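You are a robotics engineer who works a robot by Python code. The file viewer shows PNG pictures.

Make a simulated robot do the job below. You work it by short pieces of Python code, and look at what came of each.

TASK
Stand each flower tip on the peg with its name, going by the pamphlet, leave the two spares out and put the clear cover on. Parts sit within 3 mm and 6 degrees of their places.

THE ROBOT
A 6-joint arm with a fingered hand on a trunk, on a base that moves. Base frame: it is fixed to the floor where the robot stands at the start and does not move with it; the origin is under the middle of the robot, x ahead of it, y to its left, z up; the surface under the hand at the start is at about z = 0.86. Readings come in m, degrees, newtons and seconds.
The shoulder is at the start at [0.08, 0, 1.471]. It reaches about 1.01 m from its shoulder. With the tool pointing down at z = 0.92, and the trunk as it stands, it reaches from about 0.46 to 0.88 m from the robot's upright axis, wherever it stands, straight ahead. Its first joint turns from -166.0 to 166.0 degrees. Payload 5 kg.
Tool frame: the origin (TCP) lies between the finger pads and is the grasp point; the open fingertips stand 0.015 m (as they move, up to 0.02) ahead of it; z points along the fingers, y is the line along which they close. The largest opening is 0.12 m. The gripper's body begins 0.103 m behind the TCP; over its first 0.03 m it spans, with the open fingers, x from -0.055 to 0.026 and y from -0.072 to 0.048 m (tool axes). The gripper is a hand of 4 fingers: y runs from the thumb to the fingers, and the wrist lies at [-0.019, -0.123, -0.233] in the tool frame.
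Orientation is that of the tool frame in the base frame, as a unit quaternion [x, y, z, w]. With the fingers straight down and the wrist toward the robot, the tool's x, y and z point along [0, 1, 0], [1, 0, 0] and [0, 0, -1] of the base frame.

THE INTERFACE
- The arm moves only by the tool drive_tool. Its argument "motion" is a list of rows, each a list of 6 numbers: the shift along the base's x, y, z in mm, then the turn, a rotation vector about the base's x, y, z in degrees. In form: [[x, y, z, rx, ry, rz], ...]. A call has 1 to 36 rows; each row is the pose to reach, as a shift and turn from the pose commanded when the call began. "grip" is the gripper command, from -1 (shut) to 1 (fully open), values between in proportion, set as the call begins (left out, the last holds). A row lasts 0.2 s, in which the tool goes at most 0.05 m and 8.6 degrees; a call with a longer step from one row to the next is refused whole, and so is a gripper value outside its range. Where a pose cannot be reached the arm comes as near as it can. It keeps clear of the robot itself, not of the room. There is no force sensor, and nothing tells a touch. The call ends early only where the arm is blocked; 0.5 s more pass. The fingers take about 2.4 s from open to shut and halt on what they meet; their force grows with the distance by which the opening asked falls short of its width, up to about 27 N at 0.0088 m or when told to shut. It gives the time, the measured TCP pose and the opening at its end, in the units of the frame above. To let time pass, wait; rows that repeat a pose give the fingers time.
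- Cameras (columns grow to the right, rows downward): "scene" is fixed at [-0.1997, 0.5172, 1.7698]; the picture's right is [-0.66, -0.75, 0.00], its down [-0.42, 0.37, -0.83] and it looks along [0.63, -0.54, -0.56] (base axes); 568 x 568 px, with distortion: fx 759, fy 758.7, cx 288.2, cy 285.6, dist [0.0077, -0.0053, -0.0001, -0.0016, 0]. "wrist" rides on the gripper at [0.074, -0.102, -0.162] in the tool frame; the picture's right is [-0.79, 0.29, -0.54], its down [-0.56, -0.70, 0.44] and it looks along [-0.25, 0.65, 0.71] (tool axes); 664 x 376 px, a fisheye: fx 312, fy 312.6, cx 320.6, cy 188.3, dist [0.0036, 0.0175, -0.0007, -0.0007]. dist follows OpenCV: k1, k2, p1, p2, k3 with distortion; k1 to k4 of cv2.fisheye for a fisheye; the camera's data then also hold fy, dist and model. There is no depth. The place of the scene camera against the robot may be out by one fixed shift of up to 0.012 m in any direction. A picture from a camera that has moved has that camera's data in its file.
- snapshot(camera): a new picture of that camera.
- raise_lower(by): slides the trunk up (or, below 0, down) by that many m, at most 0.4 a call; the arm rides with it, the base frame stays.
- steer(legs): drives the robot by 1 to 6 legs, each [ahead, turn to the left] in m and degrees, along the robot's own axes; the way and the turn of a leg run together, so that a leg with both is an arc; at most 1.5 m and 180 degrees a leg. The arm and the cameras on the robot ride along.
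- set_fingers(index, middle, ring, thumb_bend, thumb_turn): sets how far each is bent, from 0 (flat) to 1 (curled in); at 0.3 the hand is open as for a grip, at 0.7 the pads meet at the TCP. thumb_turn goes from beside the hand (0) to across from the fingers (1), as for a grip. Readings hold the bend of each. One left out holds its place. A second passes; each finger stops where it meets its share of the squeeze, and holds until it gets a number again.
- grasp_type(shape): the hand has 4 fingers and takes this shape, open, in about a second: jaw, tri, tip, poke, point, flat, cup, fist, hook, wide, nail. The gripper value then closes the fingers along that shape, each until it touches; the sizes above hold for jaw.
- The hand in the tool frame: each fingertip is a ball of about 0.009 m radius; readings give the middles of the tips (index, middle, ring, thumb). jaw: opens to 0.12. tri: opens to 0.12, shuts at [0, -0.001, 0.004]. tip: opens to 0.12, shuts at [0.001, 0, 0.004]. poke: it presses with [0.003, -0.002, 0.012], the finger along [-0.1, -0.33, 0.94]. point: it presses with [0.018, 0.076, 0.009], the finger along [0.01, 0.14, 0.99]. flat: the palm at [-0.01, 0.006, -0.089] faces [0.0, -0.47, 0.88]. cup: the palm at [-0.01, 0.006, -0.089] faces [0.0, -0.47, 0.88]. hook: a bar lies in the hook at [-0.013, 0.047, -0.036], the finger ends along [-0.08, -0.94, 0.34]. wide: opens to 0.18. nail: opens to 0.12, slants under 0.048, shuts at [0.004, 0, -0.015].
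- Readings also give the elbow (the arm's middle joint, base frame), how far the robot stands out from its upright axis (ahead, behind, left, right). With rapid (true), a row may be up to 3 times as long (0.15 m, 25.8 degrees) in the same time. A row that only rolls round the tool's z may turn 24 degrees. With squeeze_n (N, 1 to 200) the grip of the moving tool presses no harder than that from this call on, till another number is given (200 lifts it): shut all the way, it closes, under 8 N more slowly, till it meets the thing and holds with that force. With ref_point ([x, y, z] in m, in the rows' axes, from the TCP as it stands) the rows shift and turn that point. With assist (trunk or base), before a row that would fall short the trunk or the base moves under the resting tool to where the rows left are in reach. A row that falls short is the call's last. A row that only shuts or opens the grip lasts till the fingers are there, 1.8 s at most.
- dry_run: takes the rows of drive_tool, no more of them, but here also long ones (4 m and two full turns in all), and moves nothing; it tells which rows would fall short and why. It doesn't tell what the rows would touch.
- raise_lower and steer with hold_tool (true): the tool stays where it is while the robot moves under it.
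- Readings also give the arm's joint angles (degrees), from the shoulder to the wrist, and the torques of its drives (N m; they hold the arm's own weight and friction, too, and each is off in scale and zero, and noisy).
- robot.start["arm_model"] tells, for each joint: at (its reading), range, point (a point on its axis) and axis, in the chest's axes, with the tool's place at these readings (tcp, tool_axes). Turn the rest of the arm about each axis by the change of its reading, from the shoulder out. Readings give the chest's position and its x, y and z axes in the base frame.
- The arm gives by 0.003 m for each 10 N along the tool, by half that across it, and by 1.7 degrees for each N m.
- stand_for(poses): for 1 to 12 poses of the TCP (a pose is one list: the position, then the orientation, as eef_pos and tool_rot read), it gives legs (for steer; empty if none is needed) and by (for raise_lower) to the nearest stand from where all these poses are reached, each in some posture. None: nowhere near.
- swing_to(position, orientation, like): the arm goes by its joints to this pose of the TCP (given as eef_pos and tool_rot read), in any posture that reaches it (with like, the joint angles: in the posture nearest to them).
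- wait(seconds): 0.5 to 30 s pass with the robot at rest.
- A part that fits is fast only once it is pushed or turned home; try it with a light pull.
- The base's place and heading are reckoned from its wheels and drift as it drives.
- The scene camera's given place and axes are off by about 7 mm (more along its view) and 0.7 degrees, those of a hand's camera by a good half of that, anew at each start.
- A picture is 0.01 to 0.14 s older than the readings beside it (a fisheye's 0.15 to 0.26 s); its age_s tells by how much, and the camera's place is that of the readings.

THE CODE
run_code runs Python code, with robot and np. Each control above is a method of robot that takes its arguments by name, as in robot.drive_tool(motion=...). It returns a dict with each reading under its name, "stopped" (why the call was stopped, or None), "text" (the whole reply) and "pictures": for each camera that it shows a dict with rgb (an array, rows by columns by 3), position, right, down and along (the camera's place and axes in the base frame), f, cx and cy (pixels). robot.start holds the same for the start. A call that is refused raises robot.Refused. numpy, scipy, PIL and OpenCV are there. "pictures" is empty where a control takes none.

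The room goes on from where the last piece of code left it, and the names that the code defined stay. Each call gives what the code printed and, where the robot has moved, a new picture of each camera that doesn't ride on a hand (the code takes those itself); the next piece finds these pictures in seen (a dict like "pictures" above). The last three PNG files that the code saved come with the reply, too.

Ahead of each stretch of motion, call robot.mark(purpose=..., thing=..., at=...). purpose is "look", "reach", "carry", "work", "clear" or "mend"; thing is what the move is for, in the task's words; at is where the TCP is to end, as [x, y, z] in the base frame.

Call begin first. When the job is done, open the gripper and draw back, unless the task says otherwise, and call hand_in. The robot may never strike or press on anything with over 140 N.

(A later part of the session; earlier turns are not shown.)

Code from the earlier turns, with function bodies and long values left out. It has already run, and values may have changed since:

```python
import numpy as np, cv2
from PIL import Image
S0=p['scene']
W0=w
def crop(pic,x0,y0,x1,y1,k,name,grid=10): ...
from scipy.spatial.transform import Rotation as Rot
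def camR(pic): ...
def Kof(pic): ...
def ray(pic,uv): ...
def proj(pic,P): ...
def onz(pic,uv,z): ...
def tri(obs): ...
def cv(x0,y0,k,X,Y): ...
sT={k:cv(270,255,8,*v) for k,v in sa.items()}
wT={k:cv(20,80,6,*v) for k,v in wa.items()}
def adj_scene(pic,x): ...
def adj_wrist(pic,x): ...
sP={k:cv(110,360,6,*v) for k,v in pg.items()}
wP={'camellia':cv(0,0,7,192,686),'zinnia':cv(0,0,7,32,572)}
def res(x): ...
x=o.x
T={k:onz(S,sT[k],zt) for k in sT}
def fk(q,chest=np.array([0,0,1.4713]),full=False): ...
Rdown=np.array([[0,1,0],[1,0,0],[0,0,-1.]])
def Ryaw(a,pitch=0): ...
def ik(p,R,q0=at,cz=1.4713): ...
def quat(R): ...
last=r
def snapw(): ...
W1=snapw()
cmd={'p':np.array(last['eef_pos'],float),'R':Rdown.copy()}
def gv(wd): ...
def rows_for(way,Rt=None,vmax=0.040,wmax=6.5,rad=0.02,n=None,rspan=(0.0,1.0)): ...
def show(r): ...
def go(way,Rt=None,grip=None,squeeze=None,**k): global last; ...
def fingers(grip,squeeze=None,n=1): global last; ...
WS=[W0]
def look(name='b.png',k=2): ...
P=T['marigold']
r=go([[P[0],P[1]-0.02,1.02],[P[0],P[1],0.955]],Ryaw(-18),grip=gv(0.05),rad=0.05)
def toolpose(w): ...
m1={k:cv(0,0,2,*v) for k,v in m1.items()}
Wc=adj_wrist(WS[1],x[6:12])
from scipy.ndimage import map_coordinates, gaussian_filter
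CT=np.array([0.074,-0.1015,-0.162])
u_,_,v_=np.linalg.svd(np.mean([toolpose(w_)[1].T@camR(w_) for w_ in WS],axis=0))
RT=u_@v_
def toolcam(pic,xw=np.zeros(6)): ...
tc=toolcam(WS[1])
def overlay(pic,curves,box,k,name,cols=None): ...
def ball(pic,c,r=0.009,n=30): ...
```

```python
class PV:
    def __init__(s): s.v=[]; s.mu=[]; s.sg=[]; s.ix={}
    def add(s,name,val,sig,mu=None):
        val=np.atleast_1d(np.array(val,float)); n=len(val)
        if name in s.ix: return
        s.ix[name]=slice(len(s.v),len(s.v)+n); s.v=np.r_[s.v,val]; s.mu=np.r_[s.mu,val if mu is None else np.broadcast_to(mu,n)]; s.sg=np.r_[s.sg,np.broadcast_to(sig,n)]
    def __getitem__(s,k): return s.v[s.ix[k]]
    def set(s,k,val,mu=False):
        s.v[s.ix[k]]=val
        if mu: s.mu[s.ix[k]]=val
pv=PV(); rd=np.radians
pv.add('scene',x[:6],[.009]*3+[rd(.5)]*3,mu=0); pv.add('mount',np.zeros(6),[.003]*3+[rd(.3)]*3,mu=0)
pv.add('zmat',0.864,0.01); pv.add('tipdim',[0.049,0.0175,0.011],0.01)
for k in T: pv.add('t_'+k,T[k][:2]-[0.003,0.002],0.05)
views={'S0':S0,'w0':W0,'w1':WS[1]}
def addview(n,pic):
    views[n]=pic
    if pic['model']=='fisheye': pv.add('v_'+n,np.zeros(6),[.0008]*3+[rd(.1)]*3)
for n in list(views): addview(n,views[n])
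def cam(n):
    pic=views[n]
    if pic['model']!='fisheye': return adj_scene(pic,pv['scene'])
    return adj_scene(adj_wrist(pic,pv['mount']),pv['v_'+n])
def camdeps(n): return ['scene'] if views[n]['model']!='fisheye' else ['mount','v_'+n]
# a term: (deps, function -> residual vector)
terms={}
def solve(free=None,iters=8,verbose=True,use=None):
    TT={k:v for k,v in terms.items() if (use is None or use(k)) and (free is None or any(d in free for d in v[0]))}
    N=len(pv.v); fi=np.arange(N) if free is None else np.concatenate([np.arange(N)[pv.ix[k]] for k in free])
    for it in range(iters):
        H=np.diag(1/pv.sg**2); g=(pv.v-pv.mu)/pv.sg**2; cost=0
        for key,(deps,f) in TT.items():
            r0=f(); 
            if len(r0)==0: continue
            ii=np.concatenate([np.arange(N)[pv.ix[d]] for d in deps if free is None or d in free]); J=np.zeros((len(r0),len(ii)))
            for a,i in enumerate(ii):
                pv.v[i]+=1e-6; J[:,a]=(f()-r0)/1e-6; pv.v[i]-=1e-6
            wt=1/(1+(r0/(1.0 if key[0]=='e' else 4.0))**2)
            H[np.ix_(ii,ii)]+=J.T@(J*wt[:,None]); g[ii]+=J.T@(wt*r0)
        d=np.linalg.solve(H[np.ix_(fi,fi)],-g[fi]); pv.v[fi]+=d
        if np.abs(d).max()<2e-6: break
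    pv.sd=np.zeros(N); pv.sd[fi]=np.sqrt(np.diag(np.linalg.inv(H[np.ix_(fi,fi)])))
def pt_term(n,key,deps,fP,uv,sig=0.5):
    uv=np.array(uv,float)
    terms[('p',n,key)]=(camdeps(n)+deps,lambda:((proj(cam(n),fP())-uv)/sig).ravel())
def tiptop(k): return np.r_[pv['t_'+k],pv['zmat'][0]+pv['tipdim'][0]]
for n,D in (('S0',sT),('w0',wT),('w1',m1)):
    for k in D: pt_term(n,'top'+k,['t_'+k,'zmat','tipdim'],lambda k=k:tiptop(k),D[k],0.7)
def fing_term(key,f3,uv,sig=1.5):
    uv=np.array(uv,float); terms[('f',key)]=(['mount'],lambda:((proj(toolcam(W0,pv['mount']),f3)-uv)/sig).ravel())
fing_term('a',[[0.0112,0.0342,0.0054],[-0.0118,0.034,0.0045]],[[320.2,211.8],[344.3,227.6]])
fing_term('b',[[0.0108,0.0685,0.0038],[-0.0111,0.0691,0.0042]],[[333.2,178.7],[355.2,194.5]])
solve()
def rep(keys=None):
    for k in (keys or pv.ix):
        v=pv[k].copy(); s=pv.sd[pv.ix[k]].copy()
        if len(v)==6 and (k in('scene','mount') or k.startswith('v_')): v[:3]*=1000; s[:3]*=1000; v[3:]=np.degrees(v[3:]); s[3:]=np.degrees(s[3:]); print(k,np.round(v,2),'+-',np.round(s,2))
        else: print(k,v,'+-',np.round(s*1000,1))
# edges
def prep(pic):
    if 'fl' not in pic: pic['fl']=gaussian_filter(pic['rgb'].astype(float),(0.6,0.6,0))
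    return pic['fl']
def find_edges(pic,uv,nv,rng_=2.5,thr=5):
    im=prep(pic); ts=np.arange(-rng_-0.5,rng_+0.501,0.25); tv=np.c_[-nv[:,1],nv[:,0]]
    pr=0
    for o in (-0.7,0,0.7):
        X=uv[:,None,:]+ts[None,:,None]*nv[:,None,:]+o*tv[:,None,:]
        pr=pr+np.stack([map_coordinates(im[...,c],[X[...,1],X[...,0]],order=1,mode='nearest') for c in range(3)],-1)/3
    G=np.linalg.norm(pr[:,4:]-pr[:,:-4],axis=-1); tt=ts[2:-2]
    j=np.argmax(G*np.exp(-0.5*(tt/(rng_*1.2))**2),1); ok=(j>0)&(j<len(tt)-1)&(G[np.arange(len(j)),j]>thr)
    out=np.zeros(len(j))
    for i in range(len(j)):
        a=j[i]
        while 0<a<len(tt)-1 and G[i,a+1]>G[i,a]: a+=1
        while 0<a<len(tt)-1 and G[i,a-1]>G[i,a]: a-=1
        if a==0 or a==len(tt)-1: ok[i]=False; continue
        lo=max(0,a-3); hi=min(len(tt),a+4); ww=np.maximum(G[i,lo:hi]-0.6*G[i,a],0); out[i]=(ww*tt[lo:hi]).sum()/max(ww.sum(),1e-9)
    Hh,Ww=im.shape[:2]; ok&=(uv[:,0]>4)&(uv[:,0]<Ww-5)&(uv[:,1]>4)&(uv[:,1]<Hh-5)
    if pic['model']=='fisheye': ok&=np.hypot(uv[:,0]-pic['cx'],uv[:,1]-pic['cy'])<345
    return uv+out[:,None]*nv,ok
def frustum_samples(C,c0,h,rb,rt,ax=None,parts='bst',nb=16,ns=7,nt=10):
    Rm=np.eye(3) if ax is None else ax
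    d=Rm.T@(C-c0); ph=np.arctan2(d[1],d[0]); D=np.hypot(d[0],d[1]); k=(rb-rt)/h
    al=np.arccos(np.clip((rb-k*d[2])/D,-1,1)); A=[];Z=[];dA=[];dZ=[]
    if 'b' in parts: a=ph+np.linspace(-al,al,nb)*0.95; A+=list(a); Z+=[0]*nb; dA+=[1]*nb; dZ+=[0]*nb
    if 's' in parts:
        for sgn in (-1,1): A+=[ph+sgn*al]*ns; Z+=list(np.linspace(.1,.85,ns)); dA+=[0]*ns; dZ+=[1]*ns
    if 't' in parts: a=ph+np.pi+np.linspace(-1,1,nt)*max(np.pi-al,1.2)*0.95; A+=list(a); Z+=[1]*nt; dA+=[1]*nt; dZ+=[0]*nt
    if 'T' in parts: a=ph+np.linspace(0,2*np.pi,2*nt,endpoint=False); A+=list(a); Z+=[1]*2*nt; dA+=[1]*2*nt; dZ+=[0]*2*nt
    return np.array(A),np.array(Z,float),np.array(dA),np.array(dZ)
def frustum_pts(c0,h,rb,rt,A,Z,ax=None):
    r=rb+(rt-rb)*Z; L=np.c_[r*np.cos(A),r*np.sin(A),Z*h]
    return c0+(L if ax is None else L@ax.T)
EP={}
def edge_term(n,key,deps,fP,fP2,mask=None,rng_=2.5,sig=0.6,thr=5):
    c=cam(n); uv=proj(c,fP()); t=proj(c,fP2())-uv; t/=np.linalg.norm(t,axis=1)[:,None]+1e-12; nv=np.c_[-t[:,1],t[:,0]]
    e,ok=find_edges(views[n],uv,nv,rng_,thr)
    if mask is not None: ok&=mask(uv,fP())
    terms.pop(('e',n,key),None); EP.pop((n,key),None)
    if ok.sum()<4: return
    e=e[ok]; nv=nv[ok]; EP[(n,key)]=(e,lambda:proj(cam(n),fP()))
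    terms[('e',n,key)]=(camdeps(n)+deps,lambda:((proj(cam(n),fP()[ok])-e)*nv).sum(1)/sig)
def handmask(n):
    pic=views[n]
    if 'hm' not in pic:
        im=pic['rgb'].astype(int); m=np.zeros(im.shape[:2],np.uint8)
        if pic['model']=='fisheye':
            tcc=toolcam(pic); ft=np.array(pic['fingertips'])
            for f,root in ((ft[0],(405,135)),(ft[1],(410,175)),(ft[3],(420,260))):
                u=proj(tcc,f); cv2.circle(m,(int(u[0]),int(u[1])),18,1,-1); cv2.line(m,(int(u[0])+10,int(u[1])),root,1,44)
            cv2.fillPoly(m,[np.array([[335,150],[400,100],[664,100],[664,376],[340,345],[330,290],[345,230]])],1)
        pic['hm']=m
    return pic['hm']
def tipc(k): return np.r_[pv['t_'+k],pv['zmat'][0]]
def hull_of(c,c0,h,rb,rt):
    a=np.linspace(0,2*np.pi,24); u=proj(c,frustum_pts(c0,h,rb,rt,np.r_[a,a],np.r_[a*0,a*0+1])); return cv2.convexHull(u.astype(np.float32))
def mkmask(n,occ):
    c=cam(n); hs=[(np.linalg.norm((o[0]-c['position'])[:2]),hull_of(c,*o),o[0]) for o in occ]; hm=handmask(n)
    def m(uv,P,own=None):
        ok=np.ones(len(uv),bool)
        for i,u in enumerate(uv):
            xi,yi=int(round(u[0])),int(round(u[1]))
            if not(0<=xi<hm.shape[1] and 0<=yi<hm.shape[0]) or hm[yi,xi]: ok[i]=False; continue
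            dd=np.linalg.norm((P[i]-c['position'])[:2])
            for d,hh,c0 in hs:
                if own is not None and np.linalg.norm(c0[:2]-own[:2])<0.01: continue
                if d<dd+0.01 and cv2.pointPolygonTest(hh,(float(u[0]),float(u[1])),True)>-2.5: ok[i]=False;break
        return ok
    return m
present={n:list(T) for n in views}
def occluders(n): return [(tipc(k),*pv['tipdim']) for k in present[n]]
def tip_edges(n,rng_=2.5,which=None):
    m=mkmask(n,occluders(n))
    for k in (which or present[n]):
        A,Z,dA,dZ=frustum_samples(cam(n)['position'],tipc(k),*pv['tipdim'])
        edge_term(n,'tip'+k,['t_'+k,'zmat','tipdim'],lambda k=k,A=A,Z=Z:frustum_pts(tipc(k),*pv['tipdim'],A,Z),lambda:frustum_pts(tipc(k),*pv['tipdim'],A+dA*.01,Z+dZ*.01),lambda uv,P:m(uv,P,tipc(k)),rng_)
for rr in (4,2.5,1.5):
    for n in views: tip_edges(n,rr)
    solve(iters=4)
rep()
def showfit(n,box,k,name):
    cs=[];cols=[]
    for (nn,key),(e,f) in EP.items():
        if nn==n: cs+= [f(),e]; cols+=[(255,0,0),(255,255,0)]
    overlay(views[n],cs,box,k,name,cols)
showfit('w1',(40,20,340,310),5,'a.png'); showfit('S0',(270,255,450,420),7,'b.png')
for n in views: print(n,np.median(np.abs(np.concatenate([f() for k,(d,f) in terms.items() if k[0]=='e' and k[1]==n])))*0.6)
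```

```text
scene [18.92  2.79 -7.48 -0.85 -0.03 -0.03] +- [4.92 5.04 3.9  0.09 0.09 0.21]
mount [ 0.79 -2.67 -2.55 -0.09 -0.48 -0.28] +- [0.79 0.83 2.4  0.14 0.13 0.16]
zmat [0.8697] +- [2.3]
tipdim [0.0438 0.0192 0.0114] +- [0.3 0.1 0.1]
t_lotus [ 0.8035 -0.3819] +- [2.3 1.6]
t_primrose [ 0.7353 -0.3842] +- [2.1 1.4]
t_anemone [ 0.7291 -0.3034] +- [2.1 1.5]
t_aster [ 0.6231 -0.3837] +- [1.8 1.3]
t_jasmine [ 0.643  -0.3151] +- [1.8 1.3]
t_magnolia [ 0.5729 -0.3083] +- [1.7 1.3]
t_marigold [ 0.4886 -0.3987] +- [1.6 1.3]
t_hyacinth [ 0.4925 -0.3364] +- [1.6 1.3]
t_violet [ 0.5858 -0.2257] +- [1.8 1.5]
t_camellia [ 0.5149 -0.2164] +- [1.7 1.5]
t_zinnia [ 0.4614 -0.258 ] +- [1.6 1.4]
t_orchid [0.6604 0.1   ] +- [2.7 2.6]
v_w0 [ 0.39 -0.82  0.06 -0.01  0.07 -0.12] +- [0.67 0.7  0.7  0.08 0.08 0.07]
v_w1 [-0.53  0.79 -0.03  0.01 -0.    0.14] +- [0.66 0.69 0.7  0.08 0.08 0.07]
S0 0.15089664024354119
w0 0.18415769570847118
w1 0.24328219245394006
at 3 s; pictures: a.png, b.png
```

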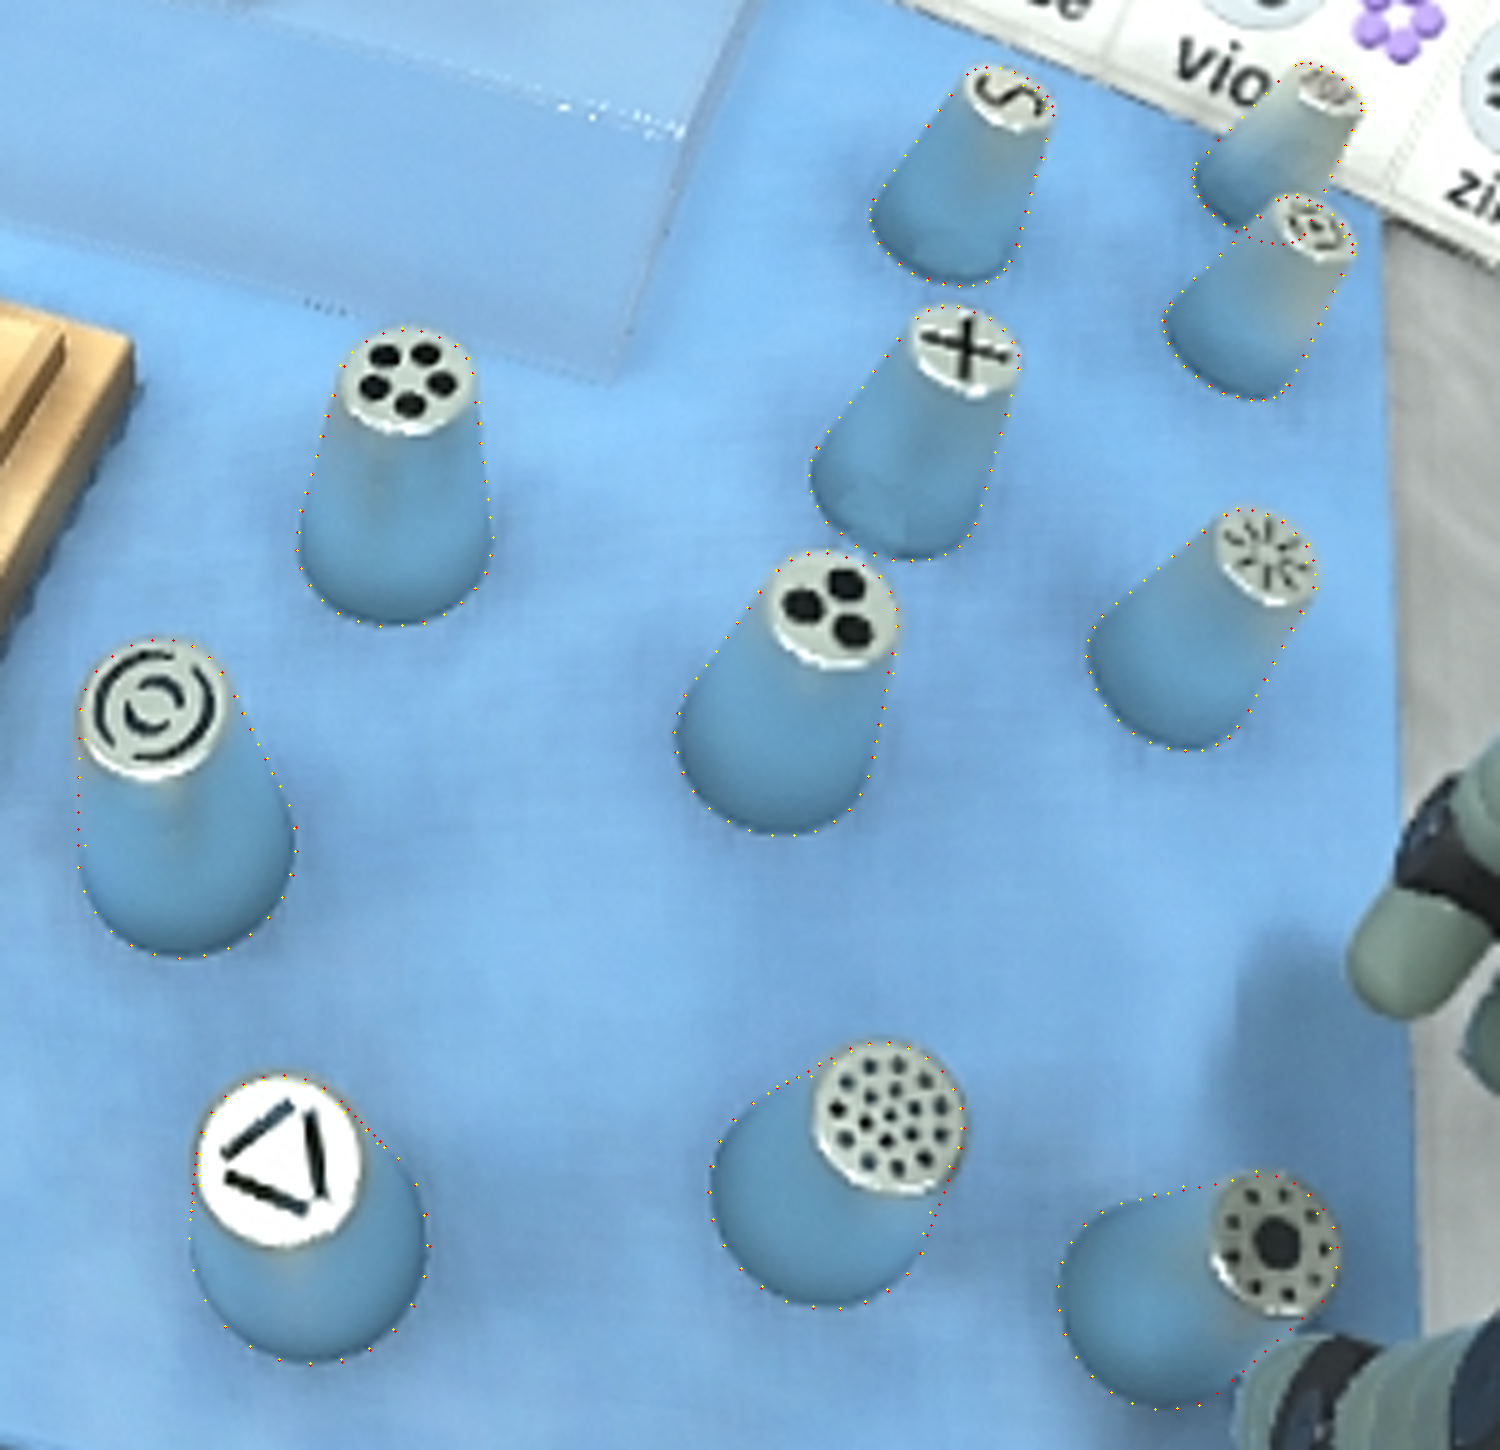

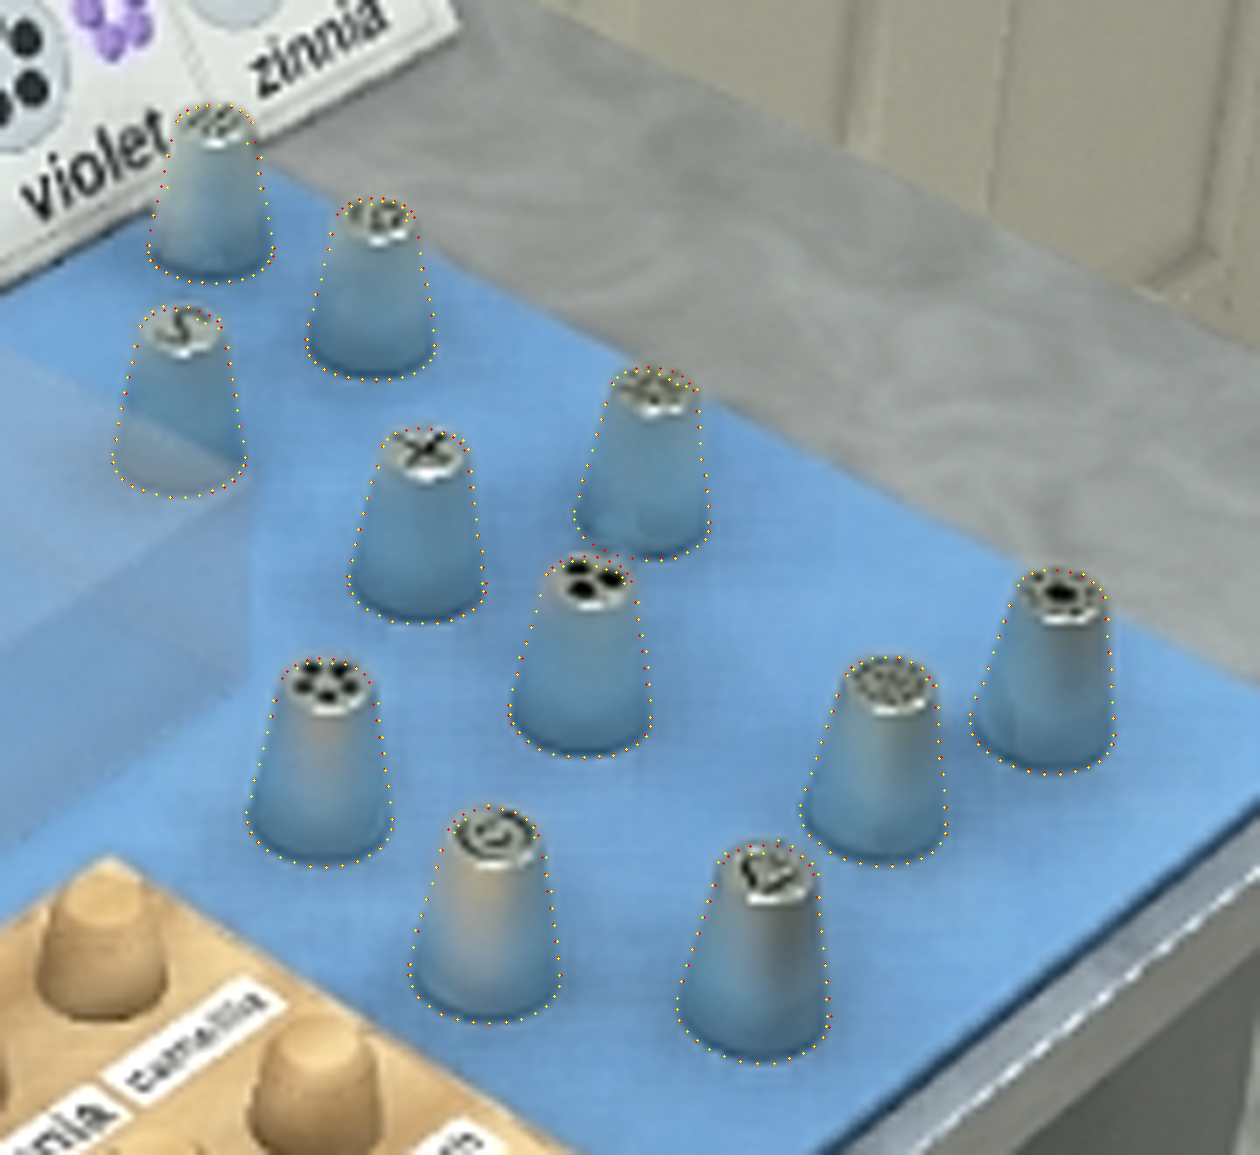

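```python
S1=seen['scene']
crop(S1,385,235,485,375,10,'a.png')
Sc=cam('S0')
ax=np.arange(0,1)
p_,R_=toolpose(WS[1])
print(proj(Sc,p_+np.array(WS[1]['fingertips'])@R_.T))
# board model: u along short side (away from robot), v along long side (to the left)
c1=lambda X,Y:cv(110,360,6,X,Y)
for nm,uv,z in [('ledge near-left',c1(663,1033),0.884),('ledge near-right',c1(1490,385),0.884),('ledge far-left',c1(222,657),0.884),('ledge far-right',c1(1054,101),0.884),
  ('step nl',c1(664,960),0.89),('step nr',c1(1446,363),0.89),('step fl',c1(274,630),0.89)]:
    print(nm,onz(Sc,uv,z))
print(tri([(Sc,c1(1054,101)),(cam('w0'),cv(0,0,7,474,768)),(cam('w1'),cv(40,20,5,133,342))]))
print(tri([(cam('w0'),cv(0,0,7,412,762)),(cam('w1'),cv(40,20,5,62,325))]))
for k in wP: print(k,tri([(Sc,sP[k]),(cam('w0'),wP[k])]))
crop(WS[1],0,50,100,260,6,'b.png')
```

```text
[[408.3687 316.1261]
 [419.7213 312.9378]
 [446.8179 291.3648]
 [434.024  335.0964]]
ledge near-left [0.4036 0.1252 0.884 ]
ledge near-right [ 0.4298 -0.1767  0.884 ]
ledge far-left [0.5705 0.1405 0.884 ]
ledge far-right [ 0.5979 -0.1638  0.884 ]
step nl [0.4163 0.1151 0.89  ]
step nr [ 0.4395 -0.1689  0.89  ]
step fl [0.5646 0.1281 0.89  ]
(array([ 0.5962, -0.1625,  0.8852]), [np.float64(0.0004972296944219023), np.float64(0.0004477757493104757), np.float64(0.0009226039033353145)])
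(array([ 0.5838, -0.1561,  0.896 ]), [np.float64(0.0013317707780376232), np.float64(0.0013317707780376392)])
camellia (array([ 0.553 , -0.1222,  0.9199]), [np.float64(0.00026588778649881445), np.float64(0.00026588778649883706)])
zinnia (array([ 0.5476, -0.0677,  0.9207]), [np.float64(0.0006331682224804925), np.float64(0.0006331682224804086)])
at 3 s; pictures: a.png, b.png
```

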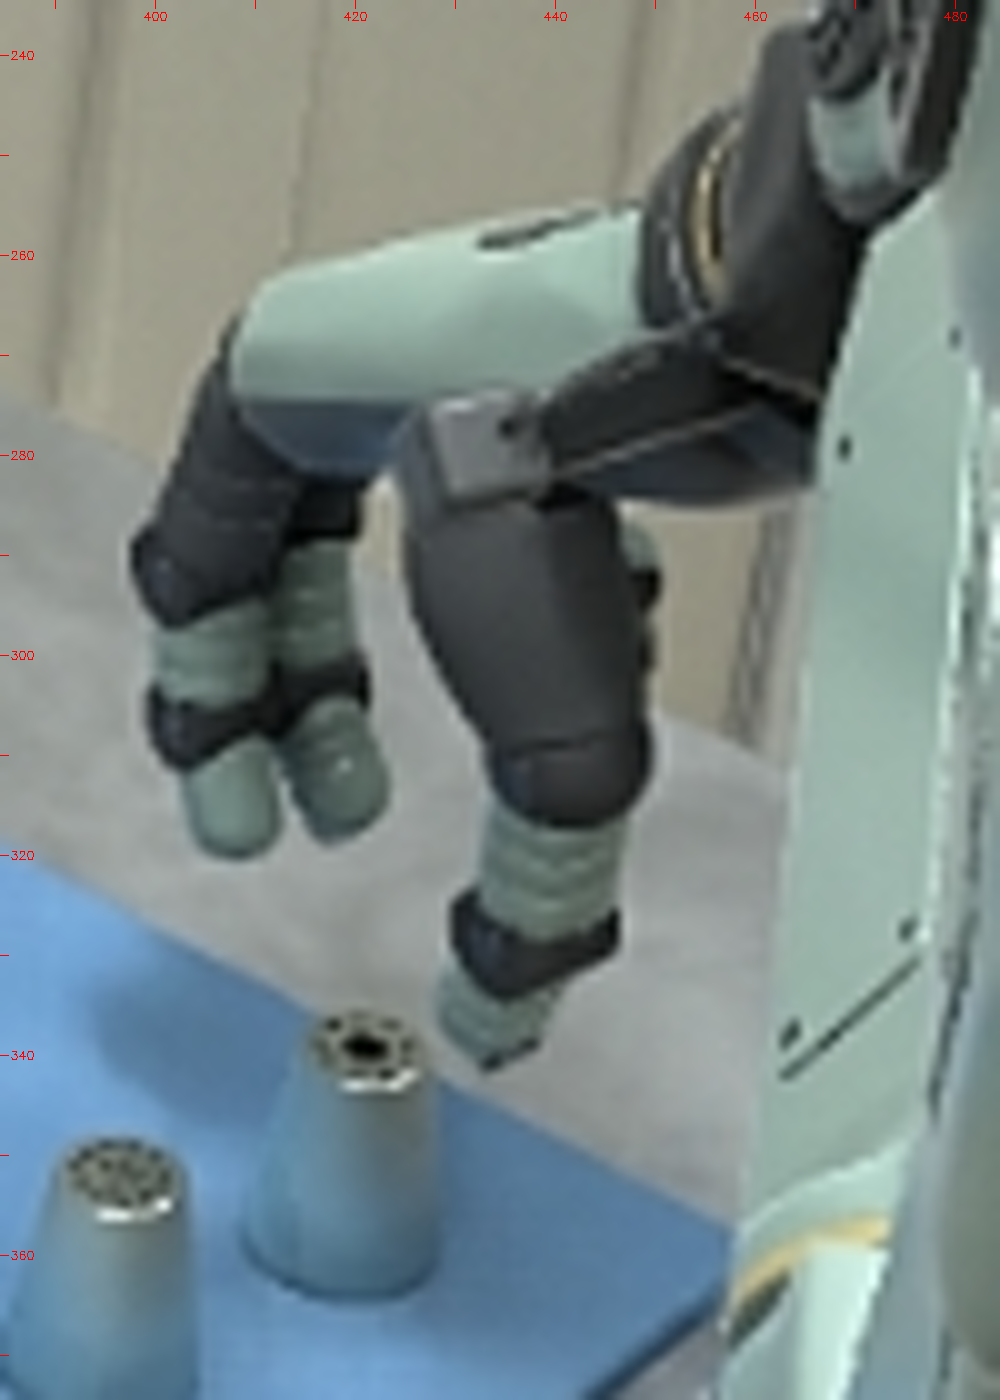

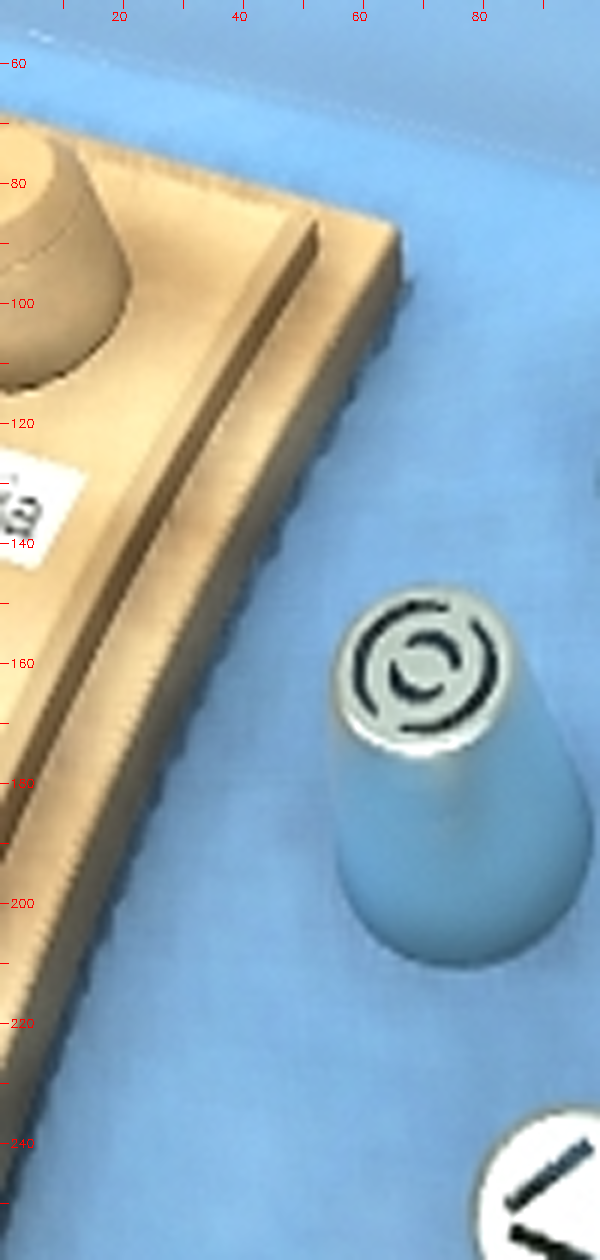

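```python
def tool_est(n):
    c=cam(n); tcc=toolcam(views[n],pv['mount']); R=camR(c)@camR(tcc).T
    return c['position']-R@tcc['position'],R
pe,Re=tool_est('w1'); bias=pe-cmd['p']; print(pe,bias,Rot.from_matrix(Re@cmd['R'].T).as_rotvec(degrees=True))
GO=np.array([-0.0005,0.001,0])
def grasp_pt(k,R,below=0.0095):
    return tiptop(k)-[0,0,below]-R@GO
tg=grasp_pt('marigold',cmd['R'],0.0115); print(tg)
robot.mark(purpose='reach',thing='marigold tip',at=[float(a) for a in tg])
tcm=tg-bias
r=go([[tcm[0],tcm[1],0.93],tcm],n=5)
w=look('a.png')
r=fingers(-1,8)
w=look('b.png')
```

```text
[ 0.4873 -0.3979  0.9542] [-0.0038  0.0021 -0.0008] [ 0.0841 -0.0038  0.1252]
[ 0.4878 -0.398   0.902 ]
t 4.4 pos [0.4881, -0.3994, 0.9021] err mm [-3.5  0.7 -0.7] rot err [0.09 0.07 0.02] w 0.0507 stopped None 
  tips [[0.0116, 0.0343, 0.004], [-0.0128, 0.034, 0.0045], [-0.0332, -0.0092, -0.0654], [-0.0001, -0.0351, 0.0036]] q [53.1, 14.2, 0.0, 90.6, 21.1, -74.4, -35.3] chest [-0.0001, -0.0002, 1.4713]
wrist picture 2
t 6.1 pos [0.4896, -0.3999, 0.9023] err mm [-2.   0.2 -0.5] rot err [ 0.16 -0.03  0.02] w 0.023 stopped None 
  tips [[0.0112, 0.0202, 0.0047], [-0.0106, 0.0185, 0.0049], [-0.032, -0.0079, -0.0669], [0.0003, -0.0221, 0.004]] q [53.1, 14.1, 0.0, 90.7, 21.1, -74.4, -35.2] chest [-0.0002, -0.0002, 1.4713]
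wrist picture 3
at 6 s; pictures: scene, a.png, b.png
```

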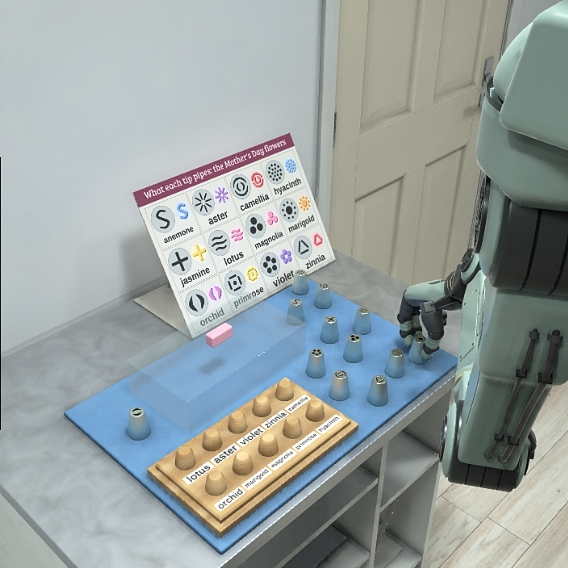

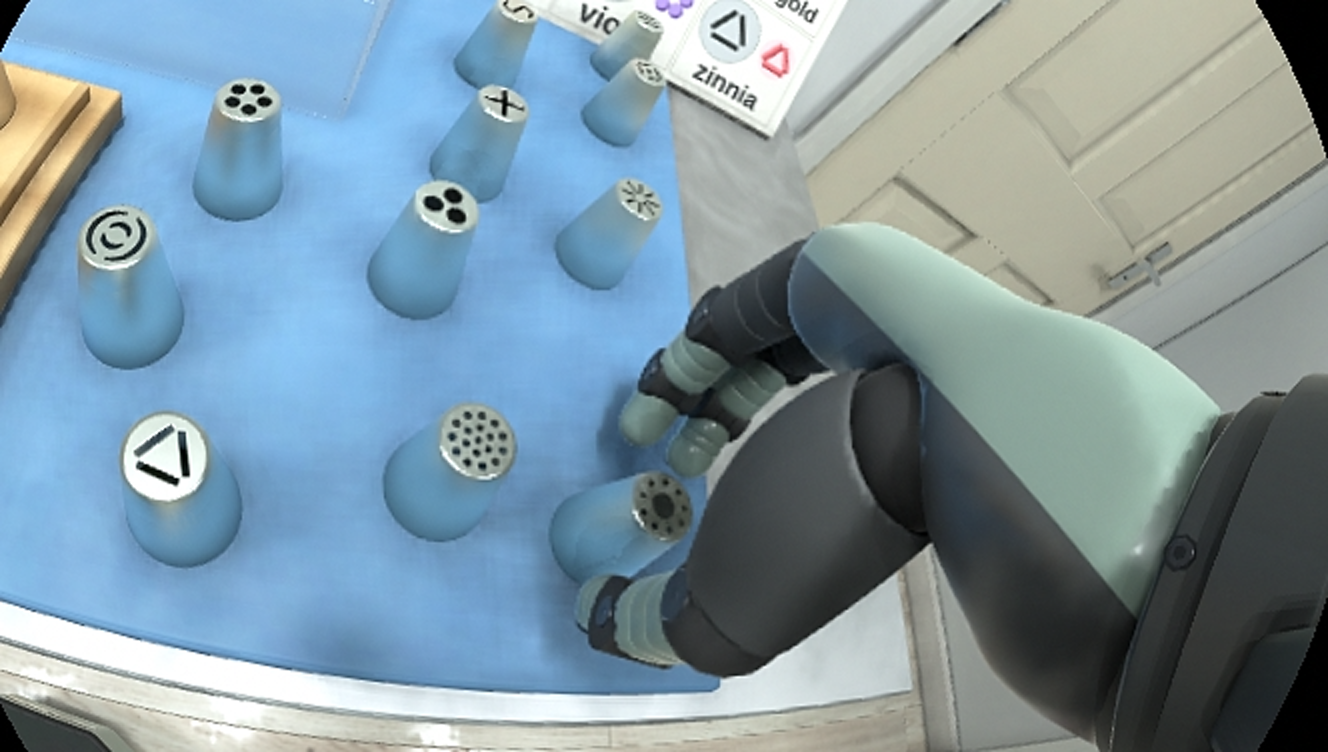

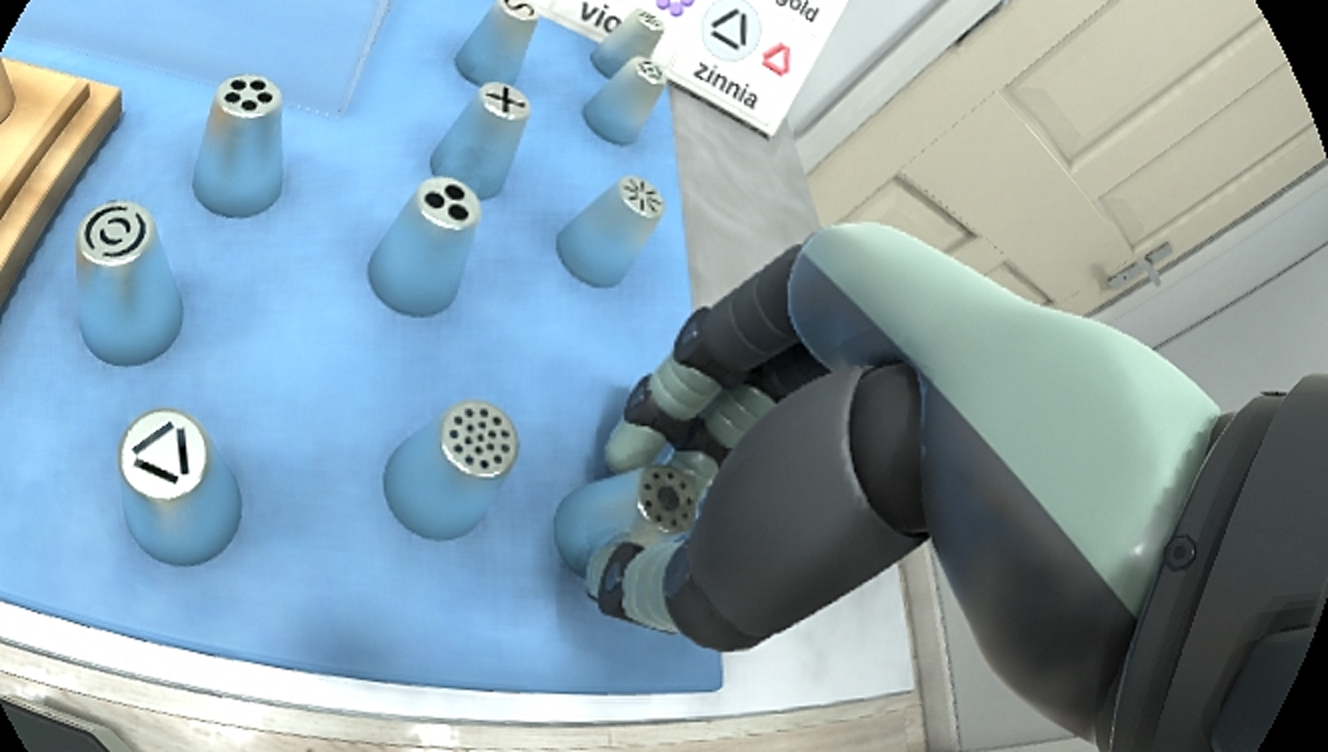

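```python
import time
def look(name='b.png',k=2,wait=0.35):
    if wait: time.sleep(wait)
    w=snapw(); WS.append(w)
    if name: Image.fromarray(cv2.resize(w['rgb'],None,fx=k,fy=k,interpolation=cv2.INTER_CUBIC)).save(name)
    print('wrist picture',len(WS)-1); return w
w=look(None)
print(w['position'],WS[3]['position'],WS[2]['position'],np.abs(w['rgb'].astype(int)-WS[3]['rgb']).mean())
# w1 was taken as the arm settled: loosen it
pv.sg[pv.ix['v_w1']]=[.002]*3+[rd(.15)]*3
addview('w4',w); present['w4']=[k for k in T if k not in('marigold','orchid')]
for rr in (6,4,2.5):
    tip_edges('w4',rr); solve(free=['v_w4'],iters=4)
tip_edges('w4',1.5); solve(); rep()
print(tool_est('w4')[0]-cmd['p'])
showfit('w4',(20,10,380,320),4,'a.png')
```

```text
wrist picture 4
[ 0.4152 -0.2981  1.0654] [ 0.4152 -0.2981  1.0654] [ 0.4153 -0.2981  1.065 ] 9.59101165299496
scene [21.52 -1.77 -8.71 -0.88  0.04  0.01] +- [4.69 4.66 3.74 0.09 0.09 0.21]
mount [ 0.91 -2.62 -2.53 -0.06 -0.52 -0.24] +- [0.76 0.81 2.38 0.14 0.12 0.16]
zmat [0.8726] +- [2.1]
tipdim [0.0436 0.019  0.0116] +- [0.2 0.1 0.1]
t_lotus [ 0.8002 -0.3811] +- [2.1 1.5]
t_primrose [ 0.7325 -0.3835] +- [1.9 1.4]
t_anemone [ 0.7263 -0.3032] +- [1.9 1.4]
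t_aster [ 0.6211 -0.3833] +- [1.7 1.3]
t_jasmine [ 0.6408 -0.3149] +- [1.7 1.3]
t_magnolia [ 0.571  -0.3083] +- [1.6 1.3]
t_marigold [ 0.4874 -0.3984] +- [1.5 1.3]
t_hyacinth [ 0.4913 -0.3364] +- [1.5 1.3]
t_violet [ 0.5837 -0.2262] +- [1.7 1.4]
t_camellia [ 0.5133 -0.217 ] +- [1.7 1.4]
t_zinnia [ 0.4603 -0.2584] +- [1.6 1.4]
t_orchid [0.6575 0.098 ] +- [2.6 2.3]
v_w0 [ 0.19 -0.55  0.38 -0.01  0.12 -0.03] +- [0.66 0.68 0.71 0.08 0.08 0.07]
v_w1 [-1.26  0.55  1.61 -0.04  0.06  0.23] +- [0.65 0.74 0.67 0.1  0.08 0.07]
v_w4 [-0.15  0.47 -0.62  0.03 -0.08 -0.04] +- [0.63 0.65 0.69 0.08 0.07 0.07]
[-0.0025  0.0008  0.0001]
at 6 s; pictures: a.png
```

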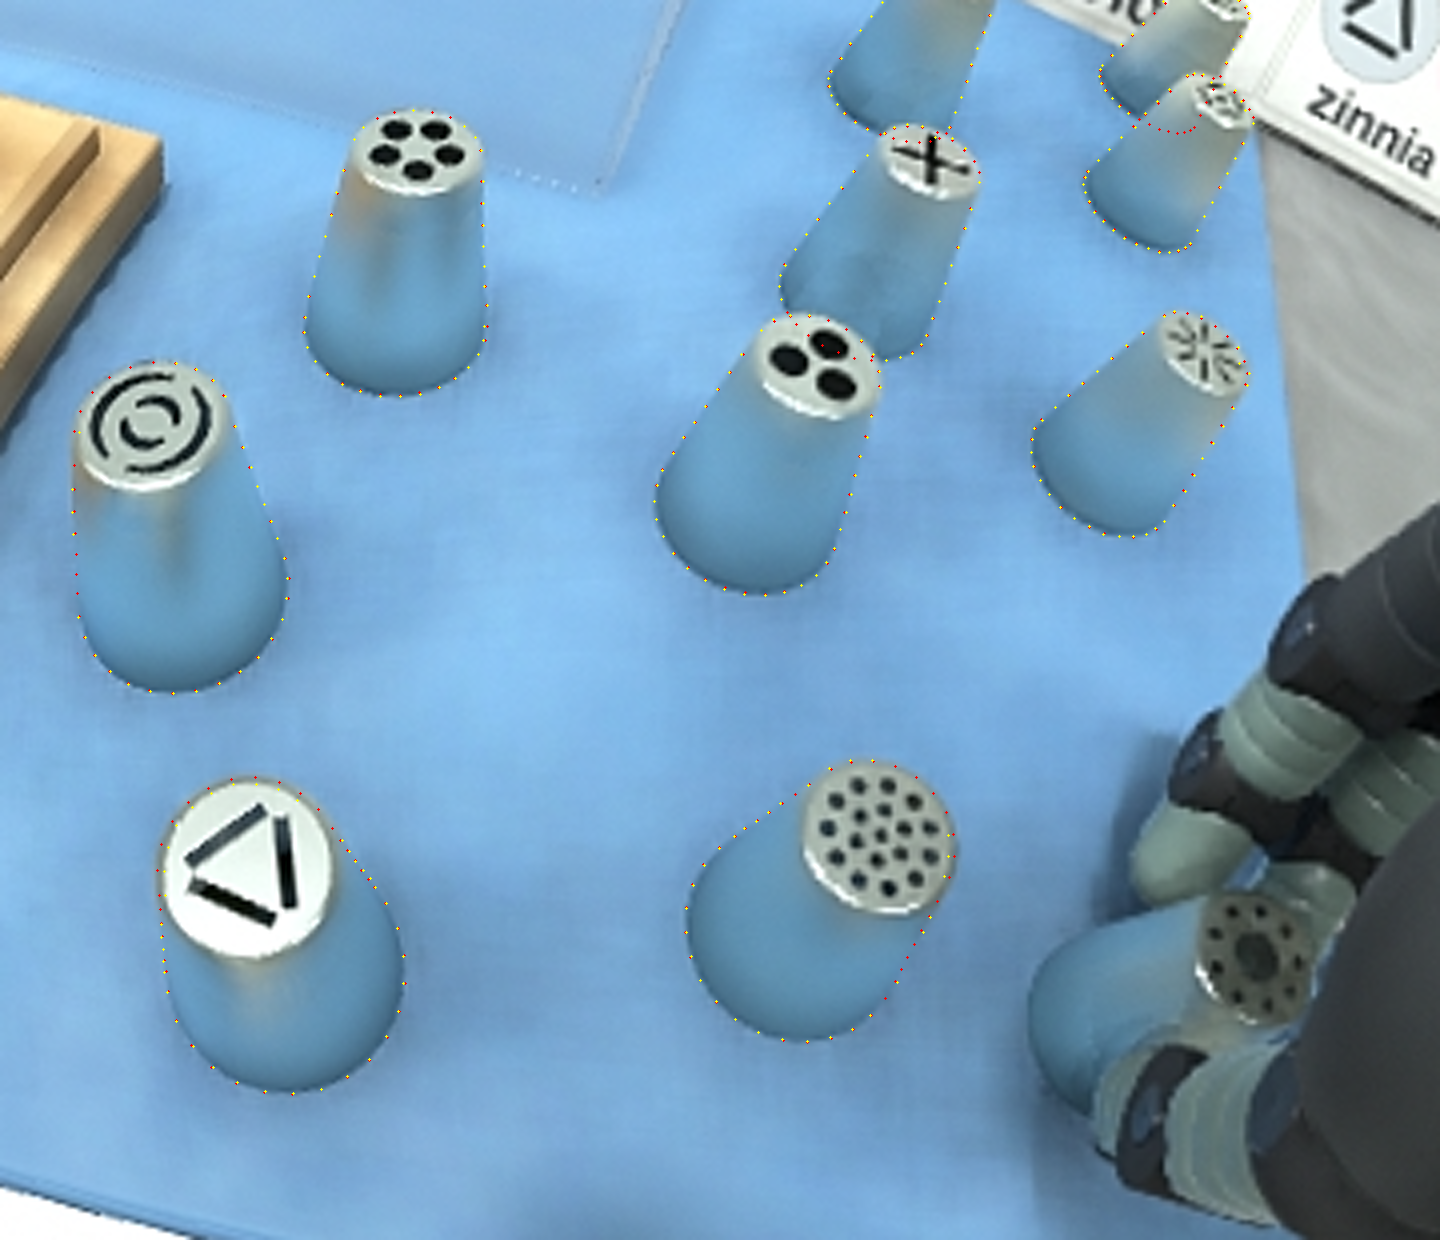

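```python
pv.add('bpose',[0.499,-0.019,rd(4.9)],[.05,.05,.1])
pv.add('bledge',[0.0835,0.151,0.0145],0.01)      # half u, half v, top above mat
pv.add('bstep',[0.0745,0.142,0.020,0.024,0.003],0.005)  # half u, half v, wall top, deck height, chamfer inset
pv.add('pegs',[0.0542,-0.0245,0.047,0.0],0.01)   # pitch, u near, u far, v offset
pv.add('pegdim',[0.017,0.0172,0.0142,0.026,0.0095],0.005) # h1, r0, r1, h2, r2
PEG={n:(1,2-i) for i,n in enumerate(['lotus','aster','violet','zinnia','camellia'])}
PEG.update({n:(0,2-i) for i,n in enumerate(['orchid','marigold','magnolia','primrose','hyacinth'])})
def B(L):
    L=np.array(L,float); bx,by,a=pv['bpose']; c,s=np.cos(a),np.sin(a)
    return np.stack([bx+c*L[...,0]-s*L[...,1],by+s*L[...,0]+c*L[...,1],pv['zmat'][0]+L[...,2]],-1)
def pegc(k):
    r_,j=PEG[k]; g=pv['pegs']; return B([g[1+r_],j*g[0]+g[3],pv['bstep'][3]])
def pegtop(k): return pegc(k)+[0,0,pv['pegdim'][3]]
BD=['bpose','zmat','bstep','pegs','pegdim']
for k in sP: pt_term('S0','peg'+k,BD,lambda k=k:pegtop(k),sP[k],0.8)
for k in wP: pt_term('w0','peg'+k,BD,lambda k=k:pegtop(k),wP[k],0.8)
def ledge(su,sv,top=True): a,b,h=pv['bledge']; return B([su*a,sv*b,h if top else 0])
def stepc(su,sv,lvl):
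    a,b,h,h2,c=pv['bstep']
    return B([[su*a,sv*b,pv['bledge'][2]],[su*a,sv*b,h],[su*(a-c),sv*(b-c),h2]][lvl])
BL=['bpose','zmat','bledge','bstep']
for (su,sv),uv in {(-1,1):c1(663,1033),(-1,-1):c1(1490,385),(1,1):c1(222,657),(1,-1):c1(1054,101)}.items():
    pt_term('S0',f'ledge{su}{sv}',BL,lambda su=su,sv=sv:ledge(su,sv),uv,0.8)
pt_term('w0','ledge',BL,lambda:ledge(1,-1),cv(0,0,7,474,768),0.8); pt_term('w1','ledge',BL,lambda:ledge(1,-1),cv(0,50,6,400,228),0.8); pt_term('w4','ledge',BL,lambda:ledge(1,-1),cv(20,10,4,163,137),0.8)
pt_term('w1','st1',BL,lambda:stepc(1,-1,1),cv(0,50,6,318,222),1); pt_term('w1','st0',BL,lambda:stepc(1,-1,0),cv(0,50,6,318,258),1)
pt_term('w4','st1',BL,lambda:stepc(1,-1,1),cv(20,10,4,98,128),1); pt_term('w4','st0',BL,lambda:stepc(1,-1,0),cv(20,10,4,100,153),1)
pt_term('S0','st1',BL,lambda:stepc(-1,1,1),c1(664,966),1); pt_term('S0','st0',BL,lambda:stepc(-1,1,0),c1(664,983),1)
solve(free=['bpose','bledge','bstep','pegs','pegdim'])
seated={n:[] for n in views}
def occluders(n):
    o=[(tipc(k),*pv['tipdim']) for k in present[n]]
    d=pv['pegdim']
    for k in PEG: o.append((pegc(k),*pv['tipdim']) if k in seated[n] else (pegc(k),d[3],d[1],d[4]+.002))
    if n in heldv: o.append(heldv[n])
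    return o
heldv={}
def peg_edges(n,rng_=2.5):
    m=mkmask(n,occluders(n)); C=cam(n)['position']
    for k in PEG:
        if k in seated[n]: continue
        d=pv['pegdim']; own=lambda uv,P,k=k:m(uv,P,pegc(k))
        A,Z,dA,dZ=frustum_samples(C,pegc(k),d[0],d[1],d[2],parts='bs',ns=4)
        f=lambda A,Z,k=k:frustum_pts(pegc(k),*pv['pegdim'][:3],A,Z)
        edge_term(n,'pegb'+k,BD,lambda f=f,A=A,Z=Z:f(A,Z),lambda:f(A+dA*.01,Z+dZ*.01),own,rng_,thr=7)
        A,Z,dA,dZ=frustum_samples(C,pegc(k)+[0,0,d[0]],d[3]-d[0],d[2],d[4],parts='T',nt=7)
        g=lambda A,Z,k=k:frustum_pts(pegc(k),pv['pegdim'][3],pv['pegdim'][4],pv['pegdim'][4],A,Z)
        edge_term(n,'pegt'+k,BD,lambda g=g,A=A,Z=Z:g(A,Z),lambda:g(A+.01,Z),own,min(rng_,2),sig=0.8,thr=7)
def line_edge(n,key,deps,fa,fb,m,rng_,ns=24,sig=0.6,thr=6):
    t=np.linspace(.04,.96,ns)[:,None]
    edge_term(n,key,deps,lambda:fa()*(1-t)+fb()*t,lambda:fa()*(1-t-.002)+fb()*(t+.002),m,rng_,sig,thr)
SIDES={'near':((-1,-1),(-1,1)),'far':((1,-1),(1,1)),'left':((-1,1),(1,1)),'right':((-1,-1),(1,-1))}
def board_edges(n,rng_=2.0):
    m=mkmask(n,occluders(n)); C=cam(n)['position']
    for s,(a,b) in SIDES.items():
        mid=(stepc(*a,1)+stepc(*b,1))/2; out=(mid-B([0,0,0]))[:2]; facing=out@(C-mid)[:2]/np.linalg.norm(out)
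        line_edge(n,'ledge'+s,BL,lambda a=a:ledge(*a),lambda b=b:ledge(*b),m,rng_)
        if facing>0.05:
            for l in (0,1): line_edge(n,f'step{l}'+s,BL,lambda a=a,l=l:stepc(*a,l),lambda b=b,l=l:stepc(*b,l),m,min(rng_,1.3))
for rr in (2.5,1.5):
    for n in views: peg_edges(n,rr); board_edges(n,rr)
    solve(iters=4)
rep(['scene','mount','zmat','tipdim','bpose','bledge','bstep','pegs','pegdim'])
for k in PEG: print(k,pegc(k))
showfit('S0',(130,360,370,550),6,'a.png'); showfit('w0',(0,50,100,200),7,'b.png')
```

```text
scene [ 21.19  -0.01 -10.17  -0.97   0.03   0.01] +- [4.59 4.57 3.34 0.07 0.07 0.21]
mount [ 1.1  -2.65 -2.5  -0.07 -0.56 -0.23] +- [0.75 0.81 2.38 0.13 0.12 0.16]
zmat [0.8723] +- [2.1]
tipdim [0.0436 0.019  0.0116] +- [0.2 0.1 0.1]
bpose [ 0.4982 -0.0194  0.0856] +- [2.  1.9 3.8]
bledge [0.0841 0.1512 0.0148] +- [0.4 0.6 0.3]
bstep [0.0737 0.1411 0.022  0.0258 0.003 ] +- [0.3 0.6 0.3 0.3 5. ]
pegs [ 0.0539 -0.026   0.0439 -0.0001] +- [0.2 0.3 0.3 0.1]
pegdim [0.0169 0.016  0.0138 0.0245 0.0091] +- [5.  0.1 0.7 0.3 0.1]
lotus [0.5327 0.0917 0.8981]
aster [0.5373 0.038  0.8981]
violet [ 0.5419 -0.0157  0.8981]
zinnia [ 0.5465 -0.0694  0.8981]
camellia [ 0.5511 -0.123   0.8981]
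orchid [0.463  0.0857 0.8981]
marigold [0.4677 0.032  0.8981]
magnolia [ 0.4723 -0.0216  0.8981]
primrose [ 0.4769 -0.0753  0.8981]
hyacinth [ 0.4815 -0.129   0.8981]
at 6 s; pictures: a.png, b.png
```

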